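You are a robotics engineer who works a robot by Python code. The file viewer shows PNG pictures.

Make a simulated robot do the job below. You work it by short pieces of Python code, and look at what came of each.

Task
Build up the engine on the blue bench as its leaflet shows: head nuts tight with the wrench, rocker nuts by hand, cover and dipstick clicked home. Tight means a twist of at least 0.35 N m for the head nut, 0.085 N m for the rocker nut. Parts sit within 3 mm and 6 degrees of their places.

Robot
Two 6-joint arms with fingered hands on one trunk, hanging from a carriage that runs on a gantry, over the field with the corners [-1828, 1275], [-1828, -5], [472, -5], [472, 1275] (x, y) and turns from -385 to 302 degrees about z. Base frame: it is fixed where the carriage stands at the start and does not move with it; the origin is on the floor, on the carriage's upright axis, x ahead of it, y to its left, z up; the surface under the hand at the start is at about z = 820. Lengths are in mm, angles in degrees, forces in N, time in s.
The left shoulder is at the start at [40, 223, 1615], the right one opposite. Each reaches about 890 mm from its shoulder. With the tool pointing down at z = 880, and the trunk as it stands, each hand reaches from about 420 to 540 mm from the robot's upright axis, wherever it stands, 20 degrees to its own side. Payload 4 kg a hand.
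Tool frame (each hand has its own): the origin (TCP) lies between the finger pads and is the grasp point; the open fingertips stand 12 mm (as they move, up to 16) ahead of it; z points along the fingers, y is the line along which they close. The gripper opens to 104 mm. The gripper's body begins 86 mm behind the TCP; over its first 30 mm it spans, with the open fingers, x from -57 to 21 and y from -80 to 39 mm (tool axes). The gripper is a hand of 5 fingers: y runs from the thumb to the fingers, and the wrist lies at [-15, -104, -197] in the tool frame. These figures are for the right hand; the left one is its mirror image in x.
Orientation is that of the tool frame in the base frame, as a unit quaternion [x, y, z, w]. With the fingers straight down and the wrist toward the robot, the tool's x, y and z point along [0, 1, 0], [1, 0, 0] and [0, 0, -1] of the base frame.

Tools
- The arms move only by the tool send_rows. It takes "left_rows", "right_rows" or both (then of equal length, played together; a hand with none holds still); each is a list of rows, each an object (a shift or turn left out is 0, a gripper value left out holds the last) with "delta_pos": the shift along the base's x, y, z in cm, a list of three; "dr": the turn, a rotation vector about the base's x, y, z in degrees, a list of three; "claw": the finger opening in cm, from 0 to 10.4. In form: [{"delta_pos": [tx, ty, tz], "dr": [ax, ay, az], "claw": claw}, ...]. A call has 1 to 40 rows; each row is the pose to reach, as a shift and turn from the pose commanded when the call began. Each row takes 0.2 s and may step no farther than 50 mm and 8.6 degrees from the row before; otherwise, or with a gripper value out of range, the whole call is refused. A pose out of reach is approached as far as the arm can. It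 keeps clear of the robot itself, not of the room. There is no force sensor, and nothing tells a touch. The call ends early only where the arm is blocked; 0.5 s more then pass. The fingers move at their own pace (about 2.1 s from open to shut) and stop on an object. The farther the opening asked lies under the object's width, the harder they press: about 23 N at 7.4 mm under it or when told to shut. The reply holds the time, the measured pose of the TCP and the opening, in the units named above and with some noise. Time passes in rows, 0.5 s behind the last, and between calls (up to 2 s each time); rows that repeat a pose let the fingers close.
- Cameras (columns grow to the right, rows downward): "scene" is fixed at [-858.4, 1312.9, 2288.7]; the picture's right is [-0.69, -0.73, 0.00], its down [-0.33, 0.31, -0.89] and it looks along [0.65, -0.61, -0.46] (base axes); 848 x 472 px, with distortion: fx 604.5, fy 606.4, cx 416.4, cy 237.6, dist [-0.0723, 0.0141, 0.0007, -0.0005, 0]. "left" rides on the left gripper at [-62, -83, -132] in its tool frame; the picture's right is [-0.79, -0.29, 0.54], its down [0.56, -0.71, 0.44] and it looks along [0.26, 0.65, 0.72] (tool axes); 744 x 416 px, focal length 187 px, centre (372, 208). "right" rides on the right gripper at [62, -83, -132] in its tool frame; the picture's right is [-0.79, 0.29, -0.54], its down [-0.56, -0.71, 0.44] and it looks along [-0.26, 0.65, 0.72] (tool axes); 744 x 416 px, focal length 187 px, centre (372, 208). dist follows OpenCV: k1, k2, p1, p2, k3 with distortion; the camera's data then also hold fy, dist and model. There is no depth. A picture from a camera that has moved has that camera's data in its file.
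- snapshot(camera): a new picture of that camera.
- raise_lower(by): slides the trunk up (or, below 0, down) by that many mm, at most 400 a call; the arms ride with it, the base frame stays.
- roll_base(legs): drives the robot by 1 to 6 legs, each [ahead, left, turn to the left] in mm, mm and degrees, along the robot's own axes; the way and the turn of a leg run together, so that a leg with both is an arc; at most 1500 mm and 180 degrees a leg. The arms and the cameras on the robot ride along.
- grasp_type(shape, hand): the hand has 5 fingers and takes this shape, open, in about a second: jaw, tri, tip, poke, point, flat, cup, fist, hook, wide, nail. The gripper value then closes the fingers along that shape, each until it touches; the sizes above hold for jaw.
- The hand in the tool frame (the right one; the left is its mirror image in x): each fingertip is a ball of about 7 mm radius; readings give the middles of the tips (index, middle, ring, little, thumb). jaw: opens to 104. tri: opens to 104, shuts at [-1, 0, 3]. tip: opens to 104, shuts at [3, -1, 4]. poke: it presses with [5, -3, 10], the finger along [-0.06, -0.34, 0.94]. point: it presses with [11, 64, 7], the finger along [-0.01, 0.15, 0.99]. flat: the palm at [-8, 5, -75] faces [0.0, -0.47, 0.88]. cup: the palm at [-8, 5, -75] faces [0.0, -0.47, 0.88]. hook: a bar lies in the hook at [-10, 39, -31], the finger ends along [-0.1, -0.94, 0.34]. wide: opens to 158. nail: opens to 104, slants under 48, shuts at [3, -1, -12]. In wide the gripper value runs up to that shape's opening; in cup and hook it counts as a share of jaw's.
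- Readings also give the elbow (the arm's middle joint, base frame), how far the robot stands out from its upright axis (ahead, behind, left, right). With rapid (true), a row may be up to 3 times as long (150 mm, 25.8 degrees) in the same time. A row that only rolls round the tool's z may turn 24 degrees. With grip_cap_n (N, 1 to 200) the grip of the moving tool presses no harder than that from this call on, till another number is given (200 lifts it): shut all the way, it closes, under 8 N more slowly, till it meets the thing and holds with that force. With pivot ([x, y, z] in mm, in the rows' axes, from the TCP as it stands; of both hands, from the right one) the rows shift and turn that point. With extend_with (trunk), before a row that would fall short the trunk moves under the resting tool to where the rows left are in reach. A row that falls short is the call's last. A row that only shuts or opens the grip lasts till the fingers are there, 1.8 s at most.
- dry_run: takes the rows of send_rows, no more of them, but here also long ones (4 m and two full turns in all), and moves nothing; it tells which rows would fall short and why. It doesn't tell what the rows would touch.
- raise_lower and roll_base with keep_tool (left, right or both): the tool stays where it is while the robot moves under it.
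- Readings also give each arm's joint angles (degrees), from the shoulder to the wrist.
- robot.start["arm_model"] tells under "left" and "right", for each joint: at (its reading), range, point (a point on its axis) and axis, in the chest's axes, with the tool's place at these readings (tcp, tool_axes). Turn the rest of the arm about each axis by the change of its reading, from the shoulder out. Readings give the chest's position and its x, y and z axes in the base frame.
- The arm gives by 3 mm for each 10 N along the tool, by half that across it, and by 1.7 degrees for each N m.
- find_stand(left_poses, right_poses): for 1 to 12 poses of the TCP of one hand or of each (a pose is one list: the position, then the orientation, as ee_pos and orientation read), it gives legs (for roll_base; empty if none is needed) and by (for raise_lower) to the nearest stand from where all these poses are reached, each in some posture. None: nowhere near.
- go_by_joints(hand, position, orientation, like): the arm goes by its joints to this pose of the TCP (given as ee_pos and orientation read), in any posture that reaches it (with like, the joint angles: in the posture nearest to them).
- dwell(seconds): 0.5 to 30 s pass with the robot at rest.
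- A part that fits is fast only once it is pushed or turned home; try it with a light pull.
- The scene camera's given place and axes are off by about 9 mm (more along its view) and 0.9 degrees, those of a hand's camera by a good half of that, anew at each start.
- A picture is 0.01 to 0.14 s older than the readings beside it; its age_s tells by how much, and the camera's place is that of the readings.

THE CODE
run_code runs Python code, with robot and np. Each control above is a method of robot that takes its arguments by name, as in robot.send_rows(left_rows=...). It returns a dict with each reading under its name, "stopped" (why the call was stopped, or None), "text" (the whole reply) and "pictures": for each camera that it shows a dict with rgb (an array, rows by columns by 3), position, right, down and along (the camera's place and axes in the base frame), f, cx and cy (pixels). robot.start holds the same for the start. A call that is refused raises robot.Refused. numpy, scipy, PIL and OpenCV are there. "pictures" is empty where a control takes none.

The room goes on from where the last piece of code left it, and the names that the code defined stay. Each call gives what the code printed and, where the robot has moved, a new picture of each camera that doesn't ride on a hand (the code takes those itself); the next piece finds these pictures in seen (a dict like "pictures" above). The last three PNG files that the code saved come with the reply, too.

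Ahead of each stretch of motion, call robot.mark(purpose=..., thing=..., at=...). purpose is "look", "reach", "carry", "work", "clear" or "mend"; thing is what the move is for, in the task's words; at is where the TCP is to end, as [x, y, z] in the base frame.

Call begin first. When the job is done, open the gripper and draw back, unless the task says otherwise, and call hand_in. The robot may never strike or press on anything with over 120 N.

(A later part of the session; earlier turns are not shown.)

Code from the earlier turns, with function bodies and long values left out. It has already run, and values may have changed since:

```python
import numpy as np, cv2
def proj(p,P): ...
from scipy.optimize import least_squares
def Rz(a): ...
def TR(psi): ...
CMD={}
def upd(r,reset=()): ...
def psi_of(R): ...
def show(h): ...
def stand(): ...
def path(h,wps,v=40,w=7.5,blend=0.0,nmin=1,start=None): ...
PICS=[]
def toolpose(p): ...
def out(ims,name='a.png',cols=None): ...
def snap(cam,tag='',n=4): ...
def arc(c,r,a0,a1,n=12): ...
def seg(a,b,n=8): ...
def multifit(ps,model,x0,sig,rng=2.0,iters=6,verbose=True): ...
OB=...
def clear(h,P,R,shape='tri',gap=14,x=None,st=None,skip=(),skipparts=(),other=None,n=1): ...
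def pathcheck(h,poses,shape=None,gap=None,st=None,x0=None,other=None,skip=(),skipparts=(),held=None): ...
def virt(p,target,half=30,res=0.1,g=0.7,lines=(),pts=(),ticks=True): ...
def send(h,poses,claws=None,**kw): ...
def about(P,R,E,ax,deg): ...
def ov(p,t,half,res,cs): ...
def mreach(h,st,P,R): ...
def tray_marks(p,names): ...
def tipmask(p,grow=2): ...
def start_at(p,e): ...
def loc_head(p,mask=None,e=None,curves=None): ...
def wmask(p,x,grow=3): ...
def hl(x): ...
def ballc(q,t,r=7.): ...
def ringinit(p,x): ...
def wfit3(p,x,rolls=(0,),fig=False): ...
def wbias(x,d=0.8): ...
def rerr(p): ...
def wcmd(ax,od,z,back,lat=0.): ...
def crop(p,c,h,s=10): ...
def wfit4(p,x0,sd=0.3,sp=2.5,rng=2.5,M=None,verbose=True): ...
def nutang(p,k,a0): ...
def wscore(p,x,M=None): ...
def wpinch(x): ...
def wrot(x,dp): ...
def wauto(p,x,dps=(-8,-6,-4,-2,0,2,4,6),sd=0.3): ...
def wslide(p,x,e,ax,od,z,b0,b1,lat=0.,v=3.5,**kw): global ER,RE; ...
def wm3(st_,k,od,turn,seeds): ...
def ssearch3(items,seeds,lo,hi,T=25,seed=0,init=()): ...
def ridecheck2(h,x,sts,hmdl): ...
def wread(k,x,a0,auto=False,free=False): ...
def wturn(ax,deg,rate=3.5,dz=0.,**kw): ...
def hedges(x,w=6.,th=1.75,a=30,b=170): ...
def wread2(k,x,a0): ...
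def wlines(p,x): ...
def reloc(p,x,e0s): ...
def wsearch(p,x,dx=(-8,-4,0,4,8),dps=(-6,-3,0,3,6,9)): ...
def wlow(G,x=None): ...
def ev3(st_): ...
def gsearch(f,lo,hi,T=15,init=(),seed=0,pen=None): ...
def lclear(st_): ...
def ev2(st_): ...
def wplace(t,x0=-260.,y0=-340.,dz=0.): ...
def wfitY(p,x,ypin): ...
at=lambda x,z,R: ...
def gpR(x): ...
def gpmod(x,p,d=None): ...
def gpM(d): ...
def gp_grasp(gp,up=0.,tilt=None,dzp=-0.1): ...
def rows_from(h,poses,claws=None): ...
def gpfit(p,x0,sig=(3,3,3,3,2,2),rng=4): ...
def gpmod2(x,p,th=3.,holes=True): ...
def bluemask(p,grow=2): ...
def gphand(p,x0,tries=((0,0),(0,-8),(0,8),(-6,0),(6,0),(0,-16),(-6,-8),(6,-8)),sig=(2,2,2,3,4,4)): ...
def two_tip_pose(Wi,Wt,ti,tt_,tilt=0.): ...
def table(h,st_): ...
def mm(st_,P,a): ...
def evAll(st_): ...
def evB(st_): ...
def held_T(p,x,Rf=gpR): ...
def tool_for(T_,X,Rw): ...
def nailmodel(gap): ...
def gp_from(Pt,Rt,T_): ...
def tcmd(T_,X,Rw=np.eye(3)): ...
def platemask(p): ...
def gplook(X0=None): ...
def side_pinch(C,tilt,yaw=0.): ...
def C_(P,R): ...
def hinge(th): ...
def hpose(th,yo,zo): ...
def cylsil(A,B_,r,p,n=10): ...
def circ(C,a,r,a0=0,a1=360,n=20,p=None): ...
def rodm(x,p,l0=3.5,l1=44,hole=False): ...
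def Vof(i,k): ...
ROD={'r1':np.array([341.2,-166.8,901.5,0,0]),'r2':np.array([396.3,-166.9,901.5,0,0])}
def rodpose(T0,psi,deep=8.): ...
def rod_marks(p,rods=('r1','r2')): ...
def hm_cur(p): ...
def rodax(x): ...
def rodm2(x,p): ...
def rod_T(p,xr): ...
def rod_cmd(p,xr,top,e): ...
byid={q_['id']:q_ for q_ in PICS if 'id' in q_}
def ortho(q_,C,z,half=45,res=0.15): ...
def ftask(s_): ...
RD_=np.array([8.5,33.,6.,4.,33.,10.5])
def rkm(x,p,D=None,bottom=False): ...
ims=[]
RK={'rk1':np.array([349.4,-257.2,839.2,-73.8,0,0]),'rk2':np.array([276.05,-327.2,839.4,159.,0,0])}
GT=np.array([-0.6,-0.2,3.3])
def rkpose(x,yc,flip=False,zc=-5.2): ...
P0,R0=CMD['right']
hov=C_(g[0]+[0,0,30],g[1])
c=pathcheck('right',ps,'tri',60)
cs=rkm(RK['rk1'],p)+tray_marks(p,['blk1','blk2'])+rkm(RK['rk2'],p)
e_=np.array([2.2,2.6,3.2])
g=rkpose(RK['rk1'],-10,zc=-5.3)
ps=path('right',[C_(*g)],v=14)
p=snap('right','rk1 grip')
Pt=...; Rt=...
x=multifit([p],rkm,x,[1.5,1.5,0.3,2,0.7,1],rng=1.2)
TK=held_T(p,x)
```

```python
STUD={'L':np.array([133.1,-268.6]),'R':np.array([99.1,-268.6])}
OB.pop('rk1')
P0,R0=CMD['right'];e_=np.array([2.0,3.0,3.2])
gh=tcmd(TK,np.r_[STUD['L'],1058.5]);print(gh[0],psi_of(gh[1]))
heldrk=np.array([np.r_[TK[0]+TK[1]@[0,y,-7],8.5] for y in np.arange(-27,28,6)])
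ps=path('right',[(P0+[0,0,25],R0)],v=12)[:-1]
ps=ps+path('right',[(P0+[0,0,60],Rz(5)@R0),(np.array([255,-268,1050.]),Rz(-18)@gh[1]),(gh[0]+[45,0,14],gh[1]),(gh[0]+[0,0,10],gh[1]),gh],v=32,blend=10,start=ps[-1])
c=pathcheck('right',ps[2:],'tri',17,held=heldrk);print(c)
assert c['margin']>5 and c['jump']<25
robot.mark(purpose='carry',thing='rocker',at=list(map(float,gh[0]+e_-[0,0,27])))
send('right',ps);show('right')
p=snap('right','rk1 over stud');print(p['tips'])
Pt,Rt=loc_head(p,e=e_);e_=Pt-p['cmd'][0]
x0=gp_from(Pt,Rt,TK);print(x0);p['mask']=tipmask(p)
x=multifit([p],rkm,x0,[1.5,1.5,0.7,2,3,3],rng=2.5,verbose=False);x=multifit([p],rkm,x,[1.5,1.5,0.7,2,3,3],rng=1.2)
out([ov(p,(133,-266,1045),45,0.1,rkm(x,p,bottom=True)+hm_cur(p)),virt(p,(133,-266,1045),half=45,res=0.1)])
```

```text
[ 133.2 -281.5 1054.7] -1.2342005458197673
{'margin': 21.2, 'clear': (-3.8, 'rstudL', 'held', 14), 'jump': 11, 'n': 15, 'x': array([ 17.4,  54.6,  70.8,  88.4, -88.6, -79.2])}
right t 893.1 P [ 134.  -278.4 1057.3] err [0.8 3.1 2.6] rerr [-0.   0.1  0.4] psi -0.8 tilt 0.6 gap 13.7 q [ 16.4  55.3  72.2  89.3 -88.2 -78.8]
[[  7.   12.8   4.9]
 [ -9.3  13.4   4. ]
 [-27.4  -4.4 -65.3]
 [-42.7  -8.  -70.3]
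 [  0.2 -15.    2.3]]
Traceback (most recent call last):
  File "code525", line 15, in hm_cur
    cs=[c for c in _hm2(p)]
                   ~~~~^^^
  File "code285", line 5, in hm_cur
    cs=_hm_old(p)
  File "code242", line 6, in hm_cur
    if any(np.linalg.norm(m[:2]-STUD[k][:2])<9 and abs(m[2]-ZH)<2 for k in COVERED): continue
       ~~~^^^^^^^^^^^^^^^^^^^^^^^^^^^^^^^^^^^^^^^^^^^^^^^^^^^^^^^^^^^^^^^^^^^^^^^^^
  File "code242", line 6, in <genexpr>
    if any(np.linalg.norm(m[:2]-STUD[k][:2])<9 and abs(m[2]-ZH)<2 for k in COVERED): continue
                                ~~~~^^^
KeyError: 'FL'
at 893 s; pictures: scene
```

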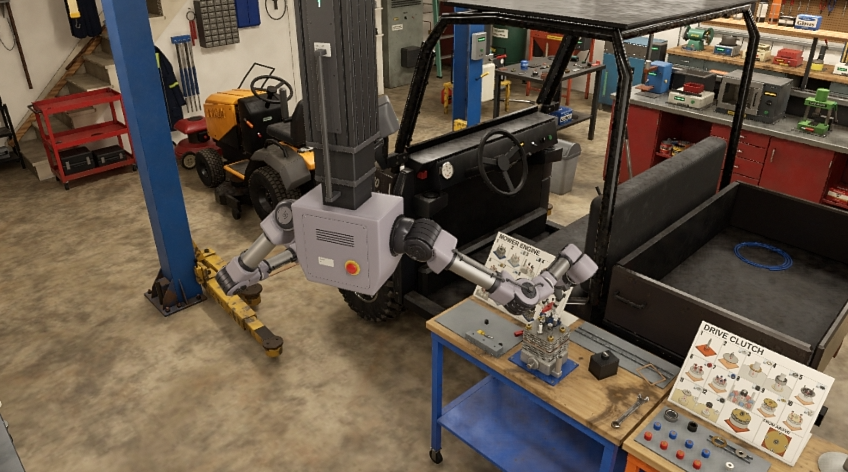

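```python
RSTUD={'L':np.array([133.1,-268.6]),'R':np.array([99.1,-268.6])}
STUD={k:np.array([a,b,996.4]) for k,(a,b) in dict(FL=(164.1,-201.4),FR=(68.1,-201.4),BL=(164.1,-273.4),BR=(68.1,-273.4)).items()}
def rk_look(p,TK,e,sig=(1.5,1.5,0.7,2,3,3),rng=2.5):
    m=tipmask(p);red=(p['rgb'][...,0].astype(int)>1.35*p['rgb'][...,1].astype(int)+8);red=cv2.dilate(red.astype(np.uint8),np.ones((5,5),np.uint8))
    Pt,Rt=loc_head(p,mask=m*(1-red),e=e)
    x0=gp_from(Pt,Rt,TK);print('expected',x0);p['mask']=m*red
    x=multifit([p],rkm,x0,list(sig),rng=rng,verbose=False);x=multifit([p],rkm,x,list(sig),rng=1.2)
    return x,Pt-p['cmd'][0]
x,e_=rk_look(p,TK,[2,3,3.2])
out([ov(p,(133,-266,1045),45,0.1,rkm(x,p,bottom=True)+hm_cur(p)),virt(p,(133,-266,1045),half=45,res=0.1)])
```

```text
fit [ 0.01  0.23 -0.02 -0.06  0.01 -0.02] sd [0.26 0.27 0.18 0.07 0.07 0.05] n 248 / 306 med 0.19
tool by camera [ 134.8 -277.9 1058.1] minus reading [0.8 0.5 0.8] minus cmd [1.6 3.6 3.4]
expected [ 132.8 -268.  1058.7   -0.5   -0.     0. ]
fit [ 132.84 -267.36 1058.68   -1.97   -0.67   -0.88] sd [0.49 0.27 0.67 1.34 2.17 1.53] med [0.11]
at 893 s; pictures: a.png
```

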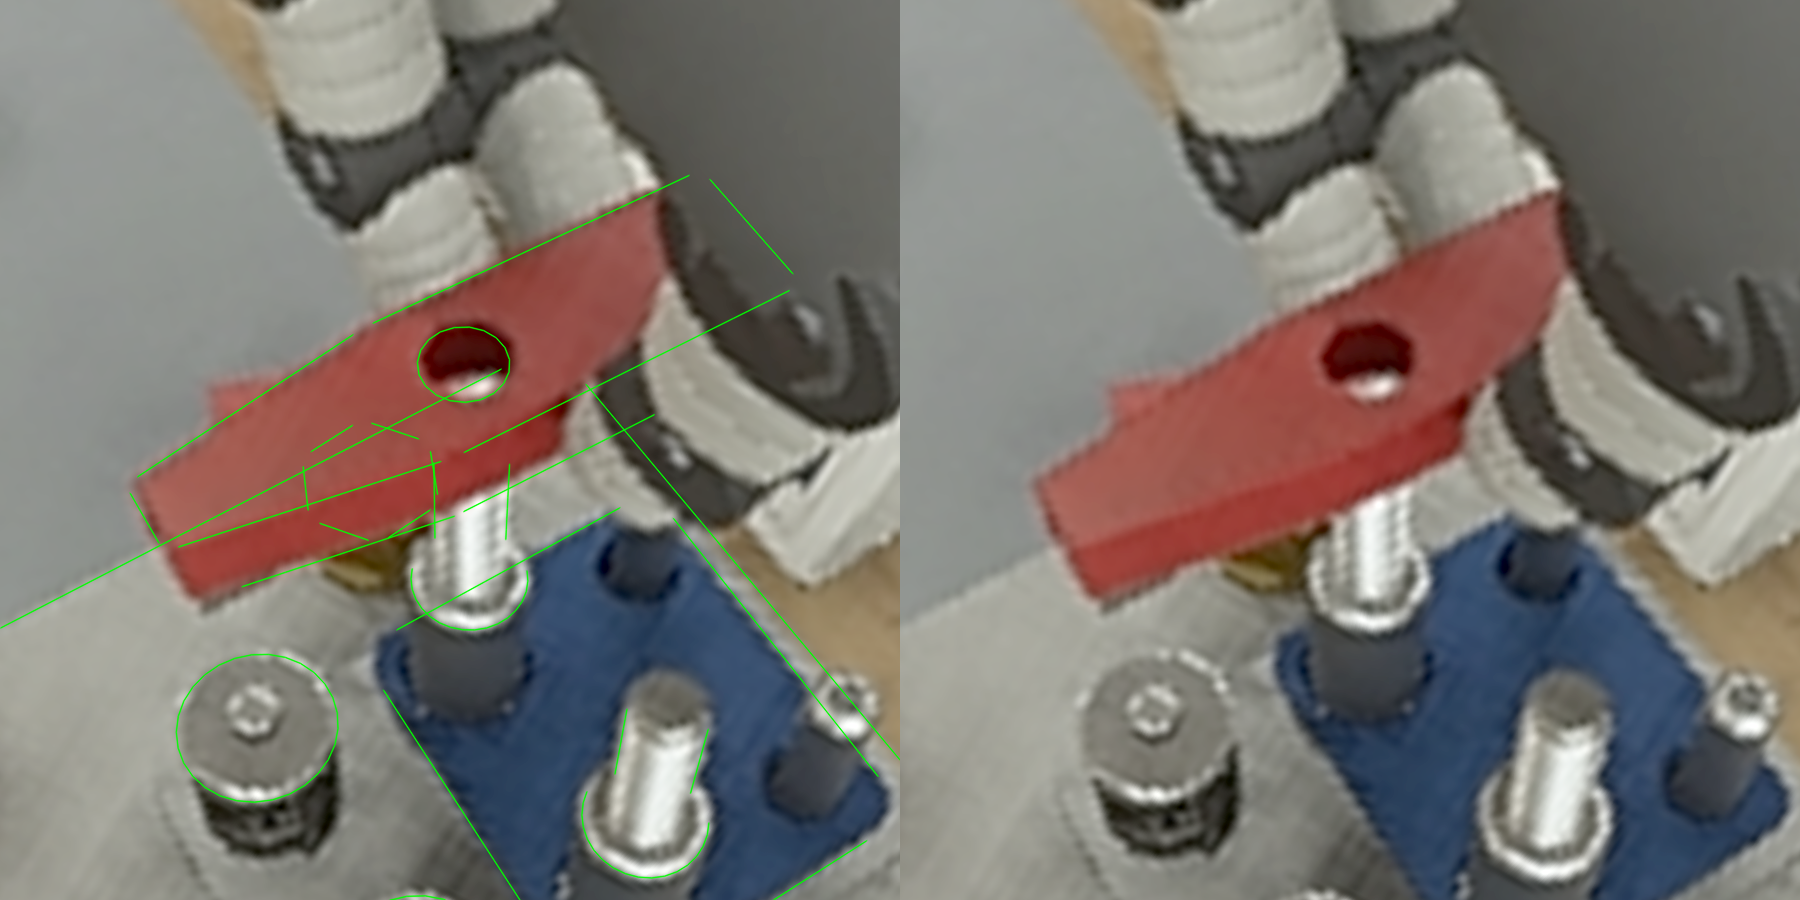

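```python
RD_[5]=8.3
xk=np.array([132.85,-267.45,1058.7,-1.5,-0.4,-0.5]);TK=held_T(p,xk)
def rkcmd(S_,z,e=None):
    P,R=tool_for(TK,np.r_[RSTUD[S_],z],np.eye(3));Pt_,Rt_=toolpose(PREF);return P-(e_ if e is None else e),R@Rt_.T@PREF['cmd'][1]
PREF=p
ps=[rkcmd('L',z) for z in (1056.5,1053.5,1051,1048.7,1047)]
send('right',ps);show('right')
p=snap('right','rk1 entering');print(p['tips'])
x,e2=rk_look(p,TK,e_)
out([ov(p,(133,-266,1040),40,0.1,rkm(x,p,bottom=True)),virt(p,(133,-266,1040),half=40,res=0.1)])
```

```text
right t 894.4 P [ 135.9 -279.9 1046.2] err [2.2 2.7 3.2] rerr [-0.2 -0.2  0.5] psi 0.8 tilt 0.3 gap 13.1 q [ 18.6  52.8  69.1  86.2 -90.3 -81.6]
[[  6.3  10.    3.5]
 [ -9.8  12.2   4.3]
 [-27.1  -3.6 -65.6]
 [-43.3  -6.7 -71.5]
 [ -0.6 -15.2   1.5]]
fit [-0.07  0.28  0.2  -0.04  0.   -0.13] sd [0.25 0.26 0.17 0.07 0.07 0.05] n 234 / 295 med 0.22
tool by camera [ 135.1 -279.  1046. ] minus reading [-0.8  0.9 -0.2] minus cmd [1.4 3.5 3.1]
expected [ 133.  -268.7 1046.7   -0.1   -0.    -0.1]
fit [ 130.68 -269.16 1046.39   -0.72    0.52   -0.52] sd [0.61 0.26 0.68 1.38 2.28 2.63] med [0.1]
at 894 s; pictures: scene, a.png
```

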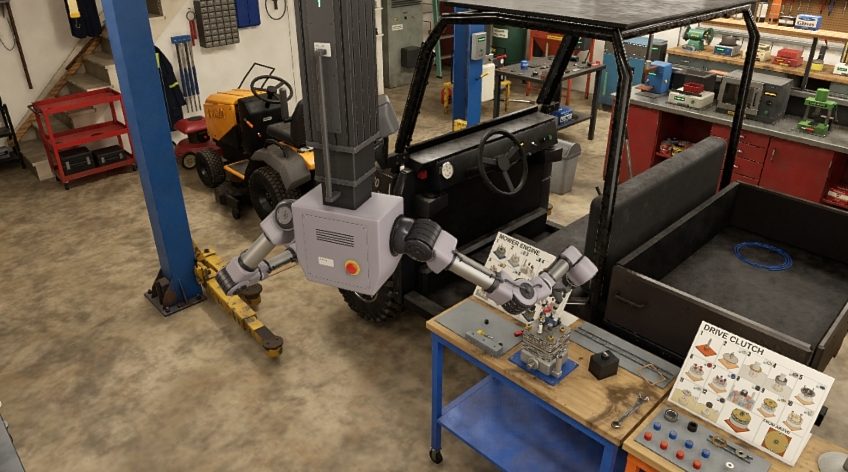

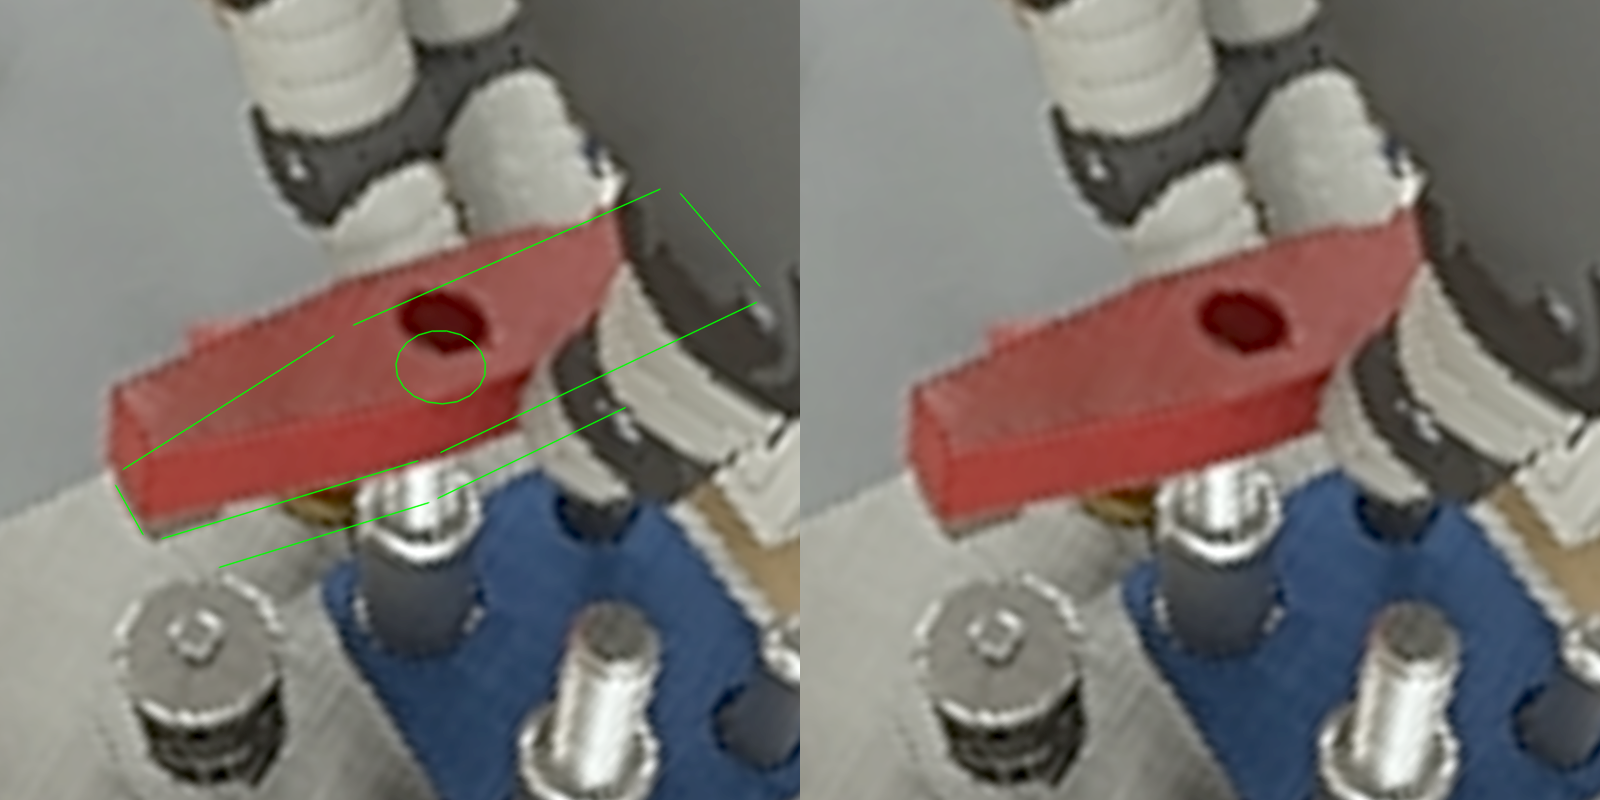

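```python
res=[]
for pit in (12,18,24):
    for rol in (0,10):
        x0=np.r_[133,-270,1052,0,pit,rol];sig=[3,3,2,4,5,6]
        x=multifit([p],lambda x,p:rkm(x,p,bottom=True),x0,sig,rng=4,verbose=False);x=multifit([p],lambda x,p:rkm(x,p,bottom=True),x,sig,rng=1.3);res.append(x)
out([ov(p,(133,-262,1048),36,0.12,rkm(x,p,bottom=True)+cylsil(np.r_[RSTUD['L'],1020],np.r_[RSTUD['L'],1043.7],3.9,p)+[(arc(np.r_[RSTUD['L'],1043.7],3.9,0,360,20),0)]) for x in res],cols=3)
```

```text
fit [ 130.78 -267.51 1053.74    4.44   18.9     6.83] sd [1.11 0.72 1.6  2.08 2.47 1.5 ] med [0.13]
fit [ 130.98 -267.96 1053.72    3.88   17.      7.18] sd [1.14 0.75 1.67 2.13 2.77 1.5 ] med [0.09]
fit [ 131.39 -267.39 1053.26    6.     19.57    6.88] sd [1.13 0.79 1.64 2.08 2.45 1.48] med [0.14]
fit [ 130.44 -267.55 1054.17    6.63   21.71    6.27] sd [1.09 0.68 1.6  1.84 2.26 1.51] med [0.13]
fit [ 135.23 -271.93 1053.27    0.67   27.12    6.93] sd [1.84 2.72 1.84 3.53 2.97 5.08] med [0.18]
fit [ 131.45 -266.99 1053.05    6.77   20.83    6.62] sd [1.07 0.77 1.6  2.09 2.3  1.48] med [0.15]
at 894 s; pictures: a.png
```

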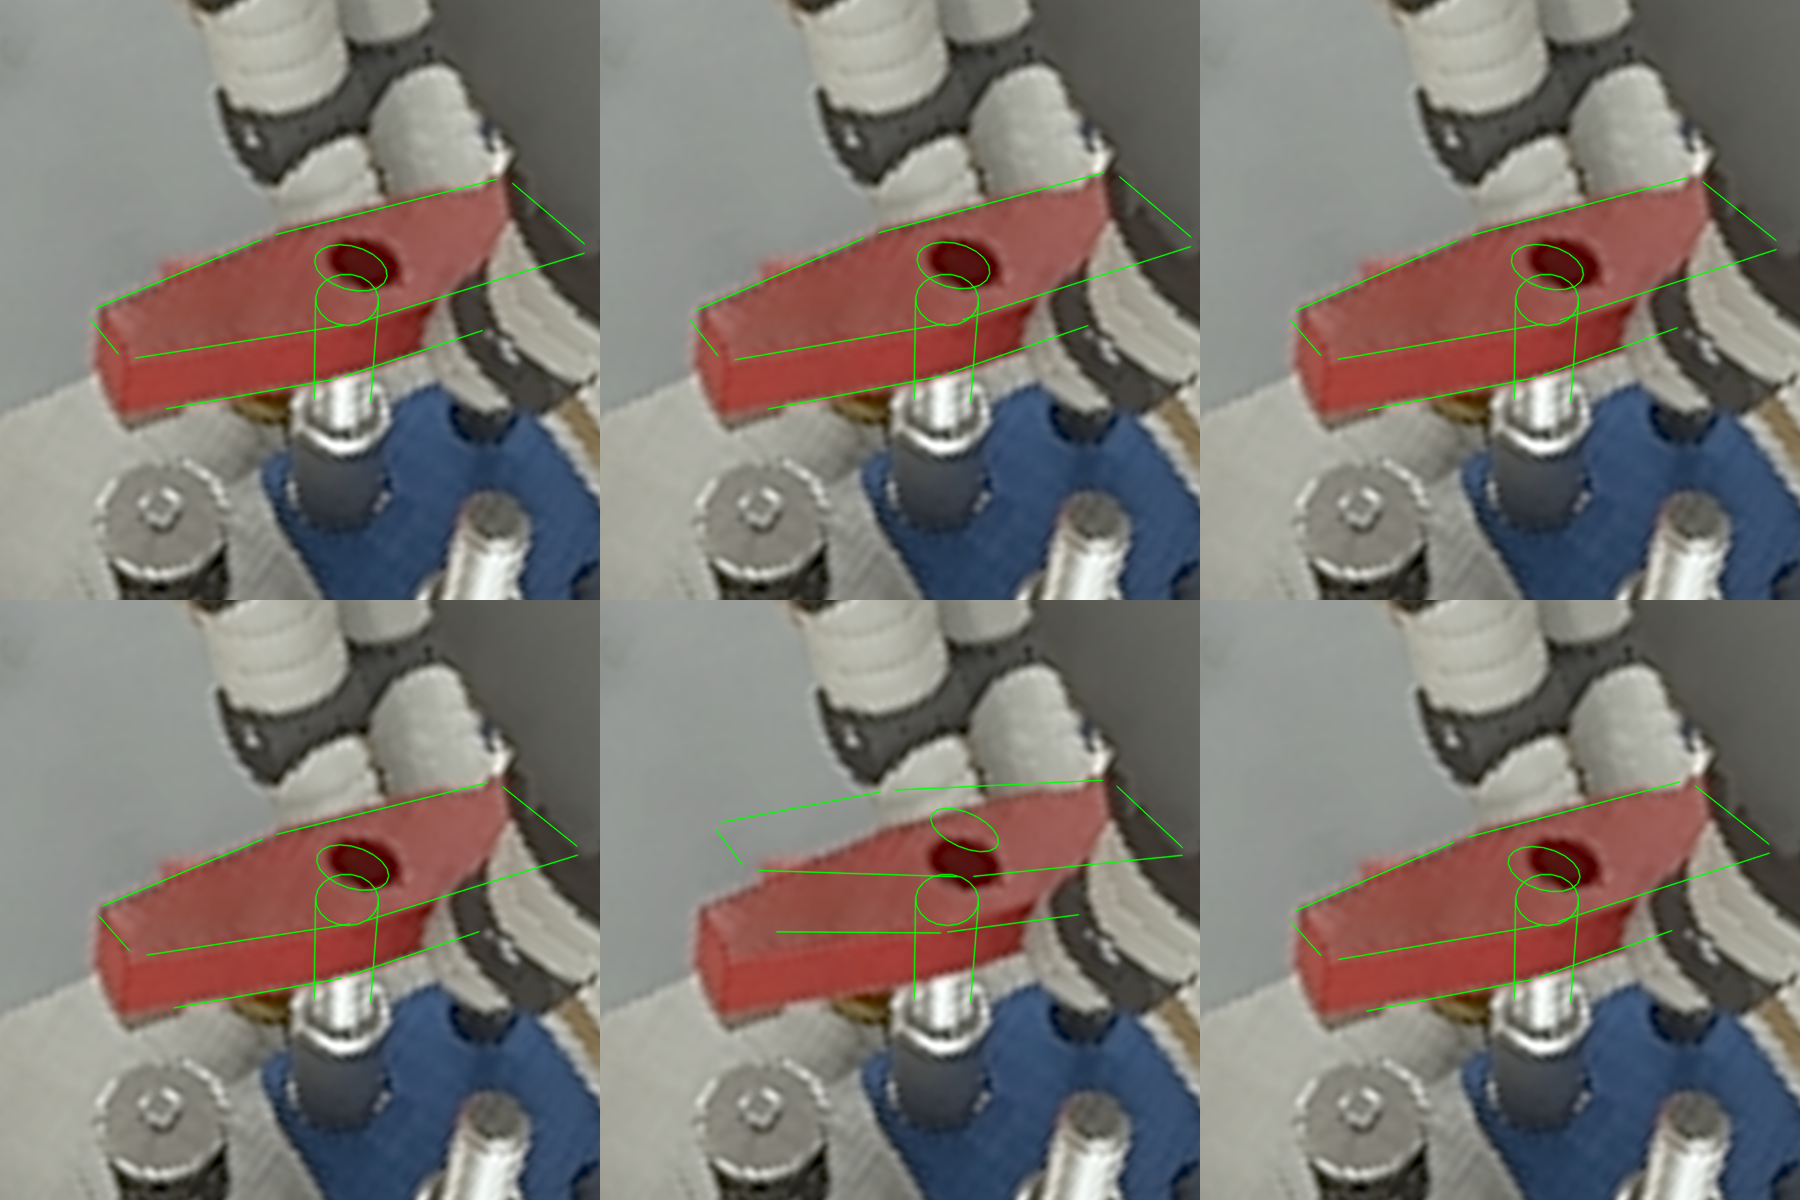

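```python
pg=[q_ for q_ in PICS if q_.get('tag')=='rk1 grip'][-1]
def enh(im):
    a=im.astype(float);g=(a[...,1]-40)*3.0;return np.clip(np.stack([a[...,0],g,g],2),0,255).astype(np.uint8)
xg=np.array([349.65,-257.2,839.17,-73.4,0,0]);Rg=gpR(xg)
ln=[xg[:3]+np.array([(-8.5,-10,-t),(-8.5,6,-t),(-4,33,-t),(4,33,-t)])@Rg.T for t in (0,8,10)]
im1=virt(pg,xg[:3]+Rg@[0,12,-4],half=28,res=0.06,lines=ln)
im2=virt(p,(133,-258,1052),half=28,res=0.06);VV=dict(p['V'])
out([im1,enh(im2)])
```

```text
at 894 s; pictures: a.png
```

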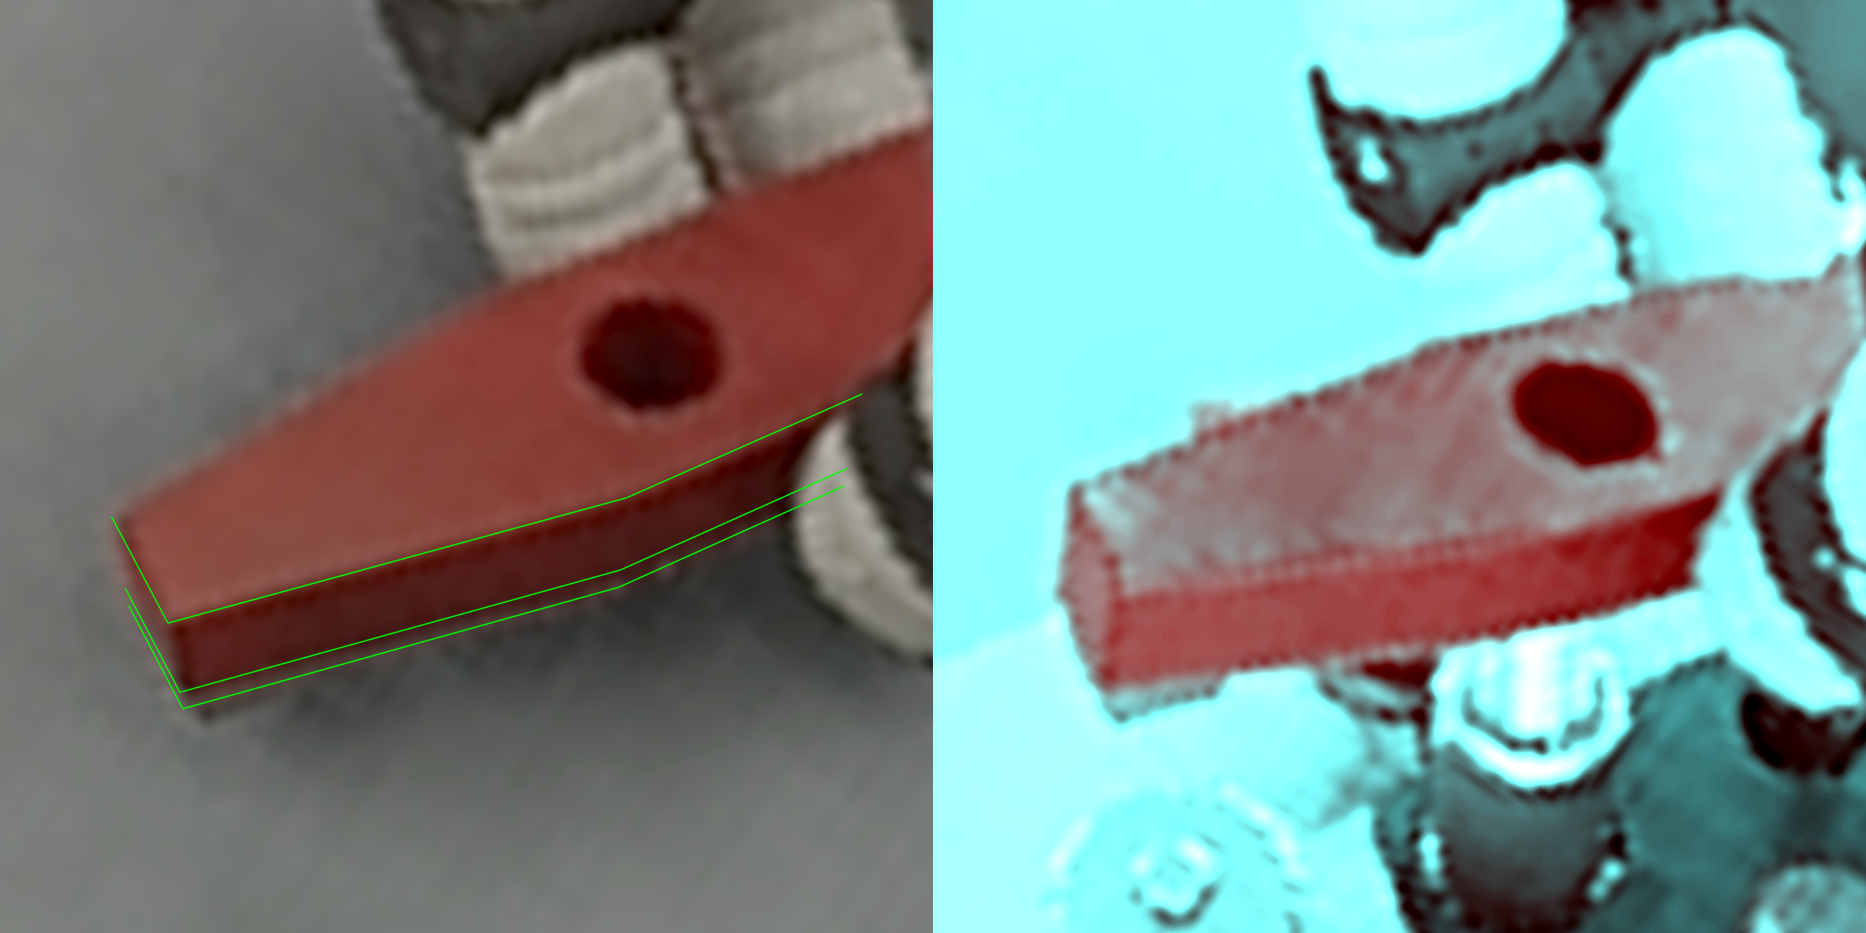

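```python
RD_[5]=10.
def pnp(V,LP,UV,x0,sig,px=6.):
    LP=np.array(LP,float);UV=np.array(UV,float);x0=np.array(x0,float)
    f=lambda x:np.r_[((proj(V,x[:3]+LP@gpR(x).T)-UV)/px).ravel(),(x-x0)/sig]
    s=least_squares(f,x0);print('pnp',s.x,'sd',np.sqrt(np.diag(np.linalg.inv(s.jac.T@s.jac))),'res',np.abs(s.fun[:-6]).max()*px);return s.x
x=pnp(VV,[(4,33,0),(-4,33,0),(-4,33,-10),(4,33,-10),(0,0,0),(8.5,6,0),(-8.5,6,0),(-8.5,6,-10)],[(142,487),(185,592),(175,690),(127,590),(653,413),(497,345),(628,528),(612,628)],[132,-270,1052,0,20,0],np.array([3,3,3,5,10,10]))
x2=multifit([p],lambda x,p:rkm(x,p,bottom=True),x,[1,1,1.5,2,3,3],rng=1.0)
Pt,Rt=toolpose(p)
for y in (x,x2): print('hole bottom',y[:3]+gpR(y)@[0,0,-10],'tips',((Pt+p['tips'][[0,1,4]]@Rt.T-y[:3])@gpR(y)).round(1).tolist())
out([ov(p,(133,-258,1052),28,0.06,rkm(y,p,bottom=True)+cylsil(np.r_[RSTUD['L'],1020],np.r_[RSTUD['L'],1043.7],3.9,p)+[(arc(np.r_[RSTUD['L'],1043.7],3.9,0,360,20),0),(y[:3]+arc((0,0,-10),4.35,0,360,20)@gpR(y).T,0)]) for y in (x,x2)])
```

```text
pnp [ 134.6 -271.7 1047.8   -0.9   10.5    2.7] sd [0.7 0.3 1.1 1.  1.3 1.6] res 10.350075660673838
fit [ 134.28 -271.76 1048.16   -0.28   12.25    3.34] sd [0.67 0.37 1.04 1.24 1.67 1.56] med [0.12]
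hole bottom [ 134.2 -269.9 1038. ] tips [[10.8, -1.7, -4.5], [13.2, -17.7, -2.1], [-14.4, -8.7, -2.4]]
hole bottom [ 133.7 -269.6 1038.4] tips [[11.2, -2.1, -4.6], [13.3, -17.9, -1.8], [-14.1, -8.6, -2.7]]
at 894 s; pictures: a.png
```

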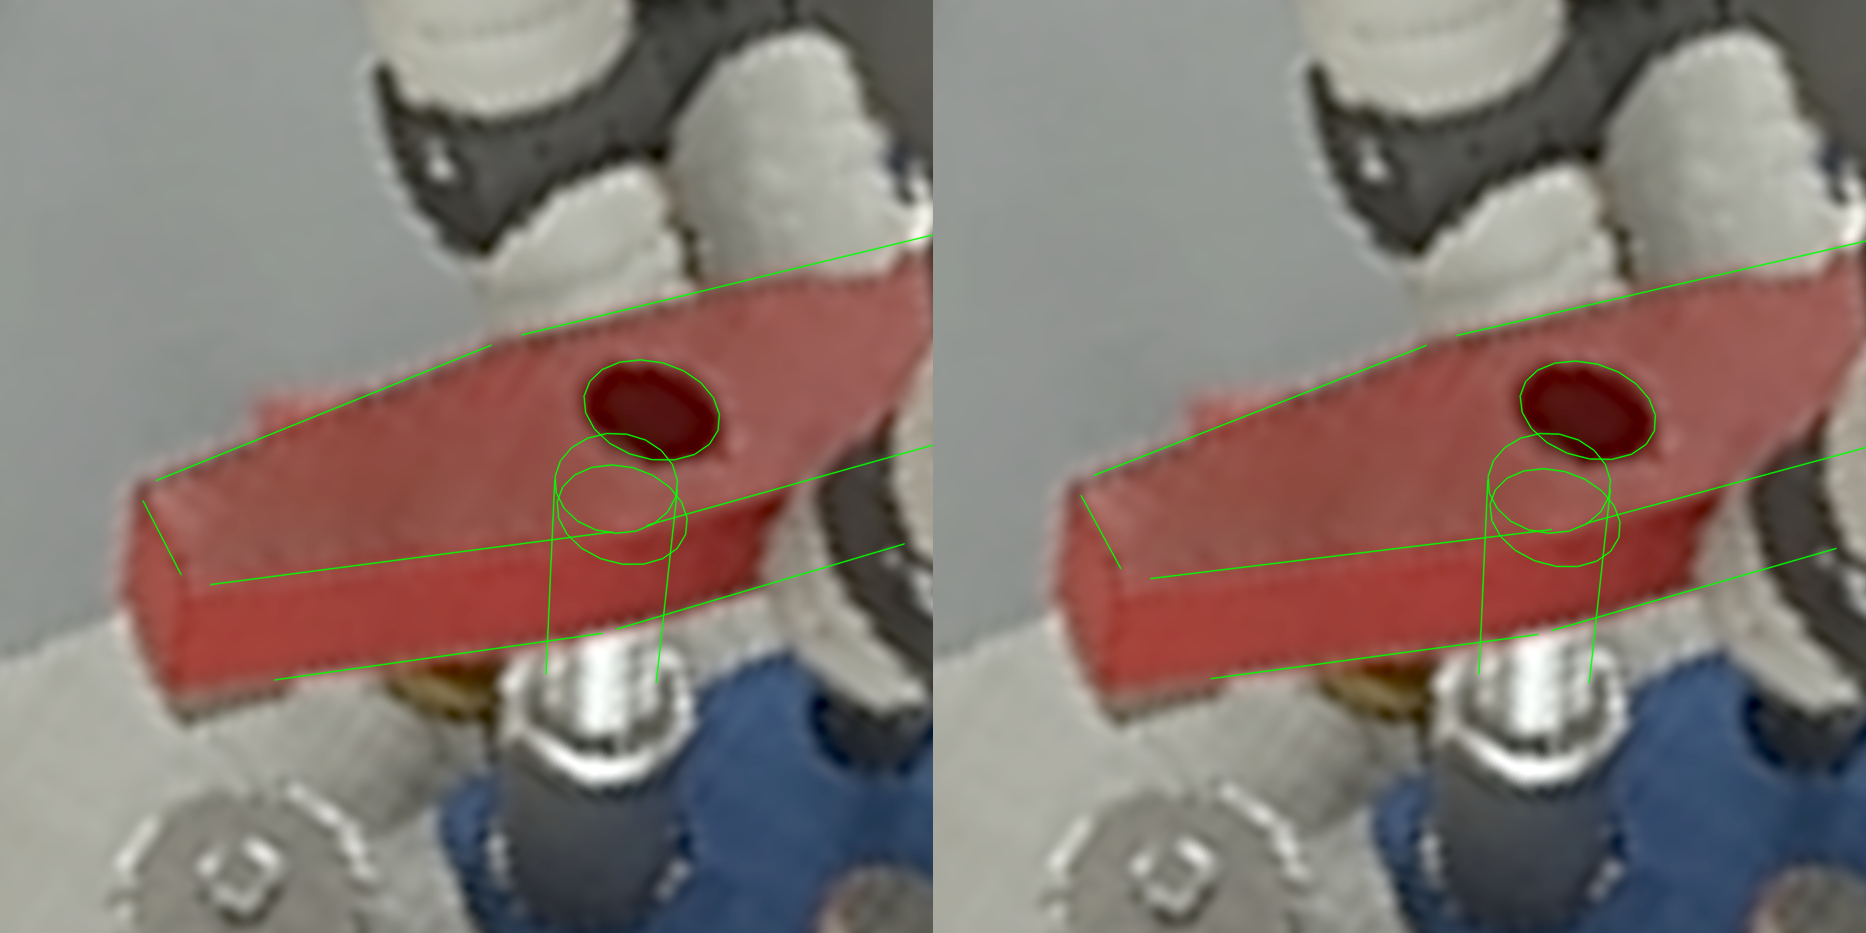

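```python
xk=np.array([133.3,-270.7,1050.0,-0.5,12.0,3.0]);TK=held_T(p,xk);PREF=p;e_=e2.copy()
def rkcmd2(x,e=None):
    P,R=tool_for(TK,x[:3],gpR(x));Pt_,Rt_=toolpose(PREF);return P-(e_ if e is None else e),R@Rt_.T@PREF['cmd'][1]
def rk_at(S_,zb,pit,rol=0.,yaw=0.):
    x=np.r_[0,0,0,yaw,pit,rol];x[:3]=np.r_[RSTUD[S_],zb]+gpR(x)@[0,0,10];return rkcmd2(x)
ps=[rk_at('L',1040.6,8.5,2),rk_at('L',1040.6,4,1),rk_at('L',1040,0.5,0),rk_at('L',1038,-0.5),rk_at('L',1035.5,-0.5),rk_at('L',1034,-0.5)]
print([(P-CMD['right'][0]).round(1).tolist() for P,R in ps]);print(pathcheck('right',ps,'tri',17))
send('right',ps);show('right')
p=snap('right','rk1 entering');print(p['tips'])
x,e2=rk_look(p,TK,e_)
out([ov(p,(133,-266,1040),40,0.1,rkm(x,p,bottom=True)),virt(p,(133,-266,1040),half=40,res=0.1)])
```

```text
[[0.3, 0.4, 1.0], [0.1, 0.9, 1.8], [-0.0, 1.4, 1.8], [-0.0, 1.5, -0.0], [-0.0, 1.5, -2.5], [-0.0, 1.5, -4.0]]
{'margin': 29.3, 'clear': (2.1, 'rstudR', 'thumb', 5), 'jump': 7, 'n': 6, 'x': array([  4.2,  60.6,  78.5,  98.7, -70.6, -88.1])}
right t 895.9 P [ 134.6 -279.1 1041.9] err [0.9 1.9 2.9] rerr [-0.3  0.3  0.7] psi 1.2 tilt 13.0 gap 12.1 q [  3.1  61.4  79.9  99.3 -70.  -88. ]
[[  5.8   9.7   3.7]
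 [ -9.9  10.2   2.5]
 [-27.1  -3.6 -65.6]
 [-43.3  -6.7 -71.5]
 [ -0.7 -12.1   1.8]]
fit [ 0.11  0.05 -0.12  0.02 -0.01 -0.09] sd [0.21 0.23 0.18 0.07 0.07 0.05] n 222 / 301 med 0.23
tool by camera [ 135.  -278.3 1041.6] minus reading [ 0.4  0.8 -0.3] minus cmd [1.3 2.8 2.7]
expected [ 133.  -269.3 1043.6    0.1   -0.3    0.5]
fit [ 131.96 -267.39 1043.29    0.31   -2.8    -0.56] sd [0.56 0.5  0.65 1.47 2.02 1.42] med [0.08]
at 896 s; pictures: scene, a.png
```

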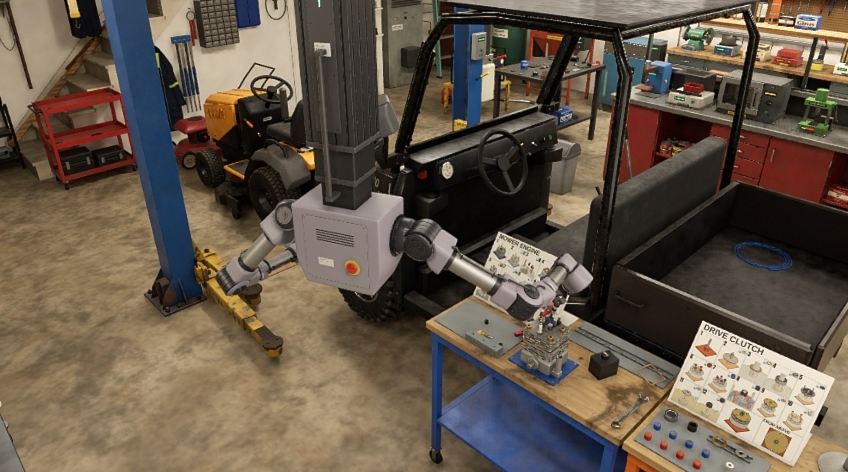

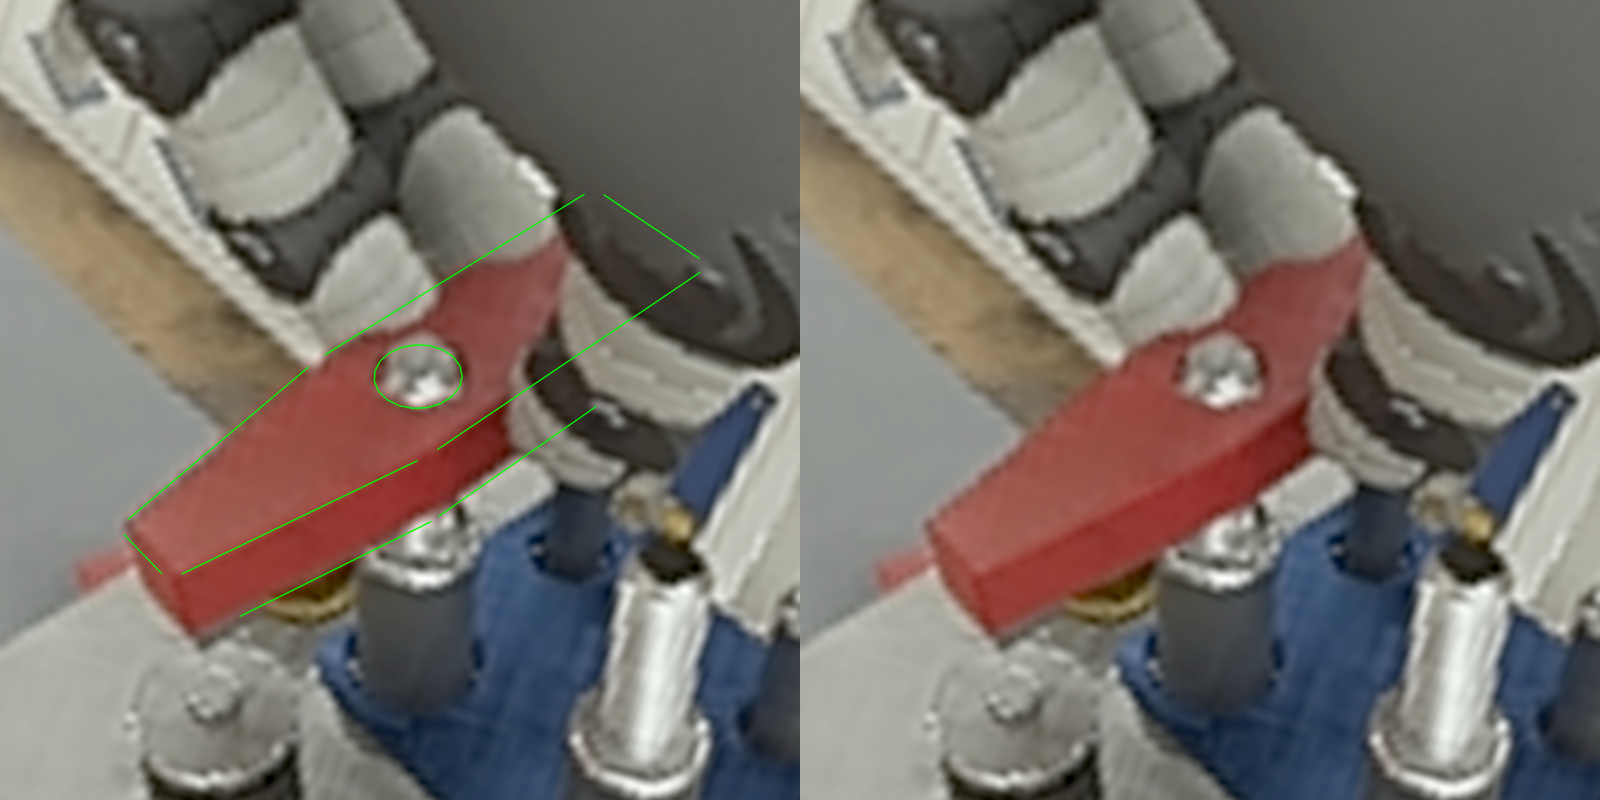

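```python
P0,R0=CMD['right']
robot.mark(purpose='clear',thing='rocker',at=list(map(float,P0+e_+[1,0,30])))
send('right',[(P0+[0.5,0,-1.5],R0),(P0+[1,0,-2],R0),(P0+[1.5,0,-2],R0),(P0+[1.5,0,4],R0),(P0+[1.5,0,16],R0),(P0+[1.5,0,26],R0),(P0+[1.5,0,30],R0)],[23,23,23,23,26,32,32]);show('right')
p=snap('right','rk1 set');print(p['tips'])
def rk_seen(p,e,S_='L'):
    m=tipmask(p);red=(p['rgb'][...,0].astype(int)>1.35*p['rgb'][...,1].astype(int)+8);red=cv2.dilate(red.astype(np.uint8),np.ones((5,5),np.uint8))
    if e is not None: Pt,Rt=loc_head(p,mask=m*(1-red),e=e)
    p['mask']=m*red;f=lambda x,p:rkm(x,p,bottom=True);sig=[0.4,0.4,2,3,3,2]
    x=multifit([p],f,np.r_[RSTUD[S_],1026.7,0,0,0],sig,rng=3,verbose=False);return multifit([p],f,x,sig,rng=1.2)
x=rk_seen(p,e_)
out([ov(p,(133,-266,1025),42,0.1,rkm(x,p,bottom=True)),virt(p,(133,-266,1025),half=42,res=0.1)])
```

```text
right t 897.7 P [ 137.  -278.7 1071.4] err [1.8 2.3 2.4] rerr [-0.3  0.3  0.7] psi 1.2 tilt 13.0 gap 32.4 q [  1.3  66.1  83.7 103.1 -68.5 -85.1]
[[  7.8  23.3   3.9]
 [-10.5  23.2   4.1]
 [-26.6  -7.1 -55.9]
 [-42.1  -9.4 -62.1]
 [  0.1 -23.7   2.9]]
fit [ 0.02  0.05  0.13  0.    0.01 -0.04] sd [0.25 0.28 0.21 0.07 0.07 0.05] n 210 / 263 med 0.24
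tool by camera [ 136.5 -278.3 1071.7] minus reading [-0.5  0.4  0.3] minus cmd [1.3 2.8 2.8]
fit [ 132.97 -268.63 1028.      0.89   -2.38    1.08] sd [0.28 0.25 0.53 1.06 1.93 0.73] med [0.12]
at 898 s; pictures: scene, a.png
```

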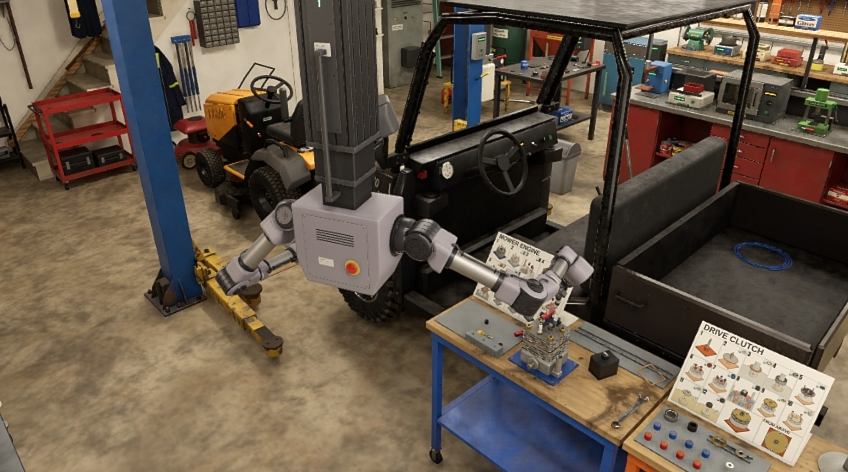

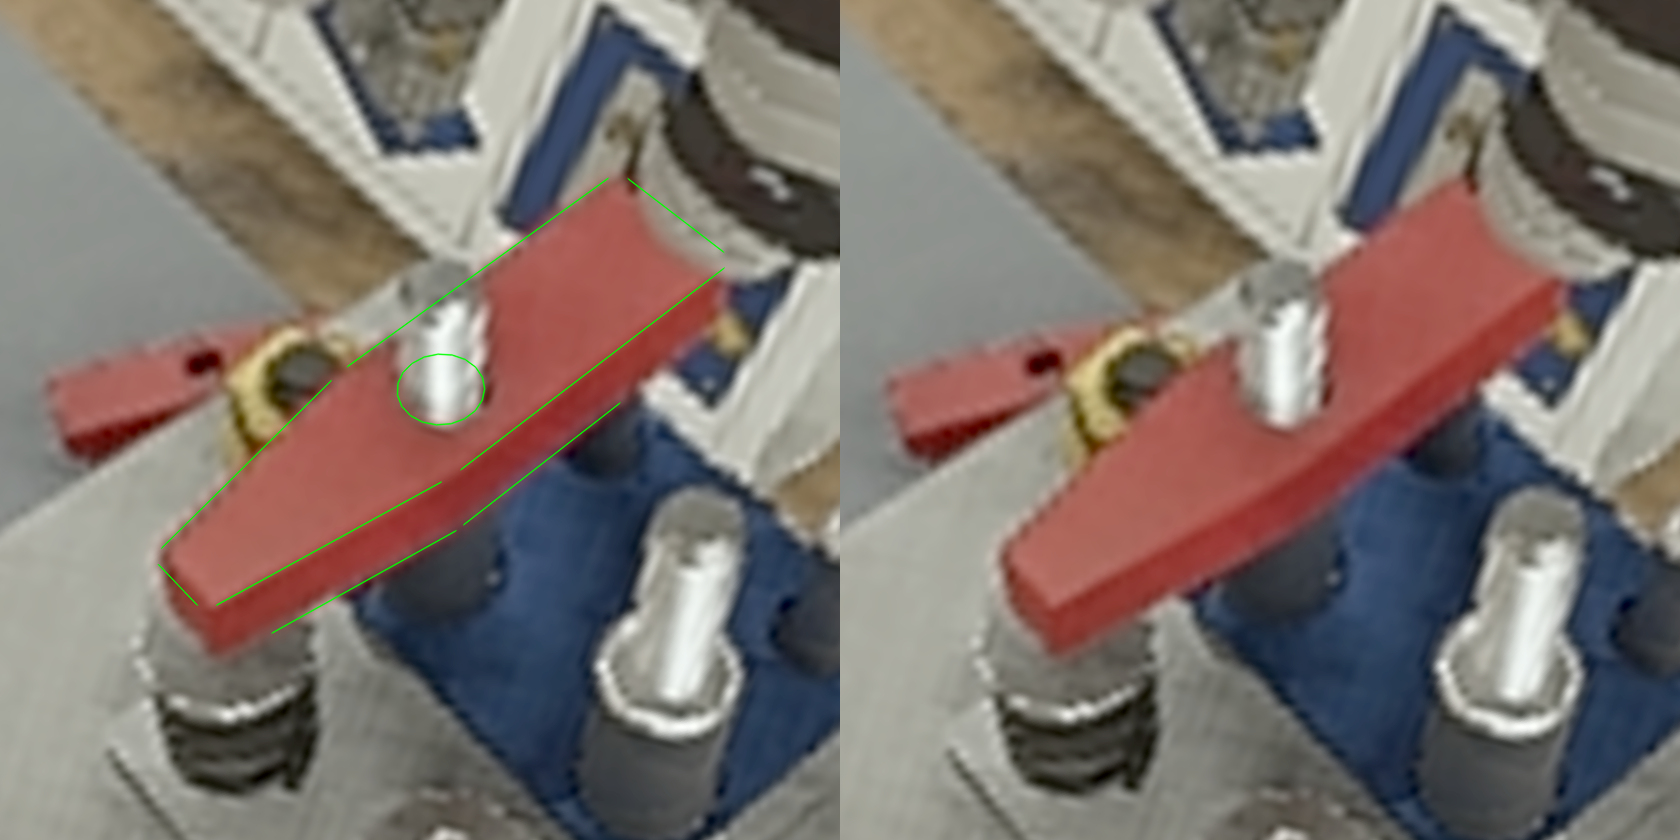

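```python
XRK={'L':x.copy()}
OB['rockL']=('b',np.r_[RSTUD['L'],1021.],np.array([8.5,33,6.5]),np.eye(3))
stn=stand()
for dz in (-35,):
    s_=(stn[0],stn[1],stn[2],stn[3]+dz)
    g=rkpose(RK['rk2'],3,flip=True,zc=-4.3);print(g[0],psi_of(g[1]))
    m,xq=mreach('right',s_,*g);print(m,xq,clear('right',*g,'tri',28,x=xq,st=s_,n=8))
    for tl in (10,20):
        P,R=about(g[0],g[1],g[0]+g[1]@GT,gpR(RK['rk2'])@[0,-1,0],tl);m,xq=mreach('right',s_,P,R);print(tl,R[:,2],m,clear('right',P,R,'tri',28,x=xq,st=s_,n=8))
```

```text
[ 275.4 -329.5  838.4] -20.999999999999993
6.4078397719619495 [ 36.3  25.5  32.8  59.8 -63.  -82.3] [(-15.7, 'rockL', 'arm'), (-12.7, 'head', 'wrist'), (-6.9, 'rodL', 'arm'), (-2.9, 'nutBL', 'wrist'), (-1.0, 'studBL', 'wrist'), (2.4, 'rstudL', 'arm'), (3.4, 'tray', 'indextip'), (3.8, 'guide', 'arm')]
10 [-0.2  0.1 -1. ] 6.112030706924994 [(-0.3, 'tray', 'indextip'), (2.7, 'table', 'indextip'), (3.9, 'rk2', 'thumbtip'), (16.9, 'head', 'wrist'), (23.1, 'rockL', 'arm'), (28.0, 'nutBL', 'wrist'), (29.7, 'plate', 'thumbtip'), (30.5, 'studBL', 'wrist')]
20 [-0.3  0.1 -0.9] -0.28252033297831547 [(-3.8, 'tray', 'indextip'), (-0.8, 'table', 'indextip'), (3.4, 'rk2', 'thumbtip'), (30.4, 'leaf', 'little'), (32.1, 'plate', 'thumbtip'), (47.1, 'head', 'wrist'), (59.8, 'block', 'thumb'), (60.4, 'nutBL', 'wrist')]
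at 898 s; pictures: none, as the robot has not moved
```

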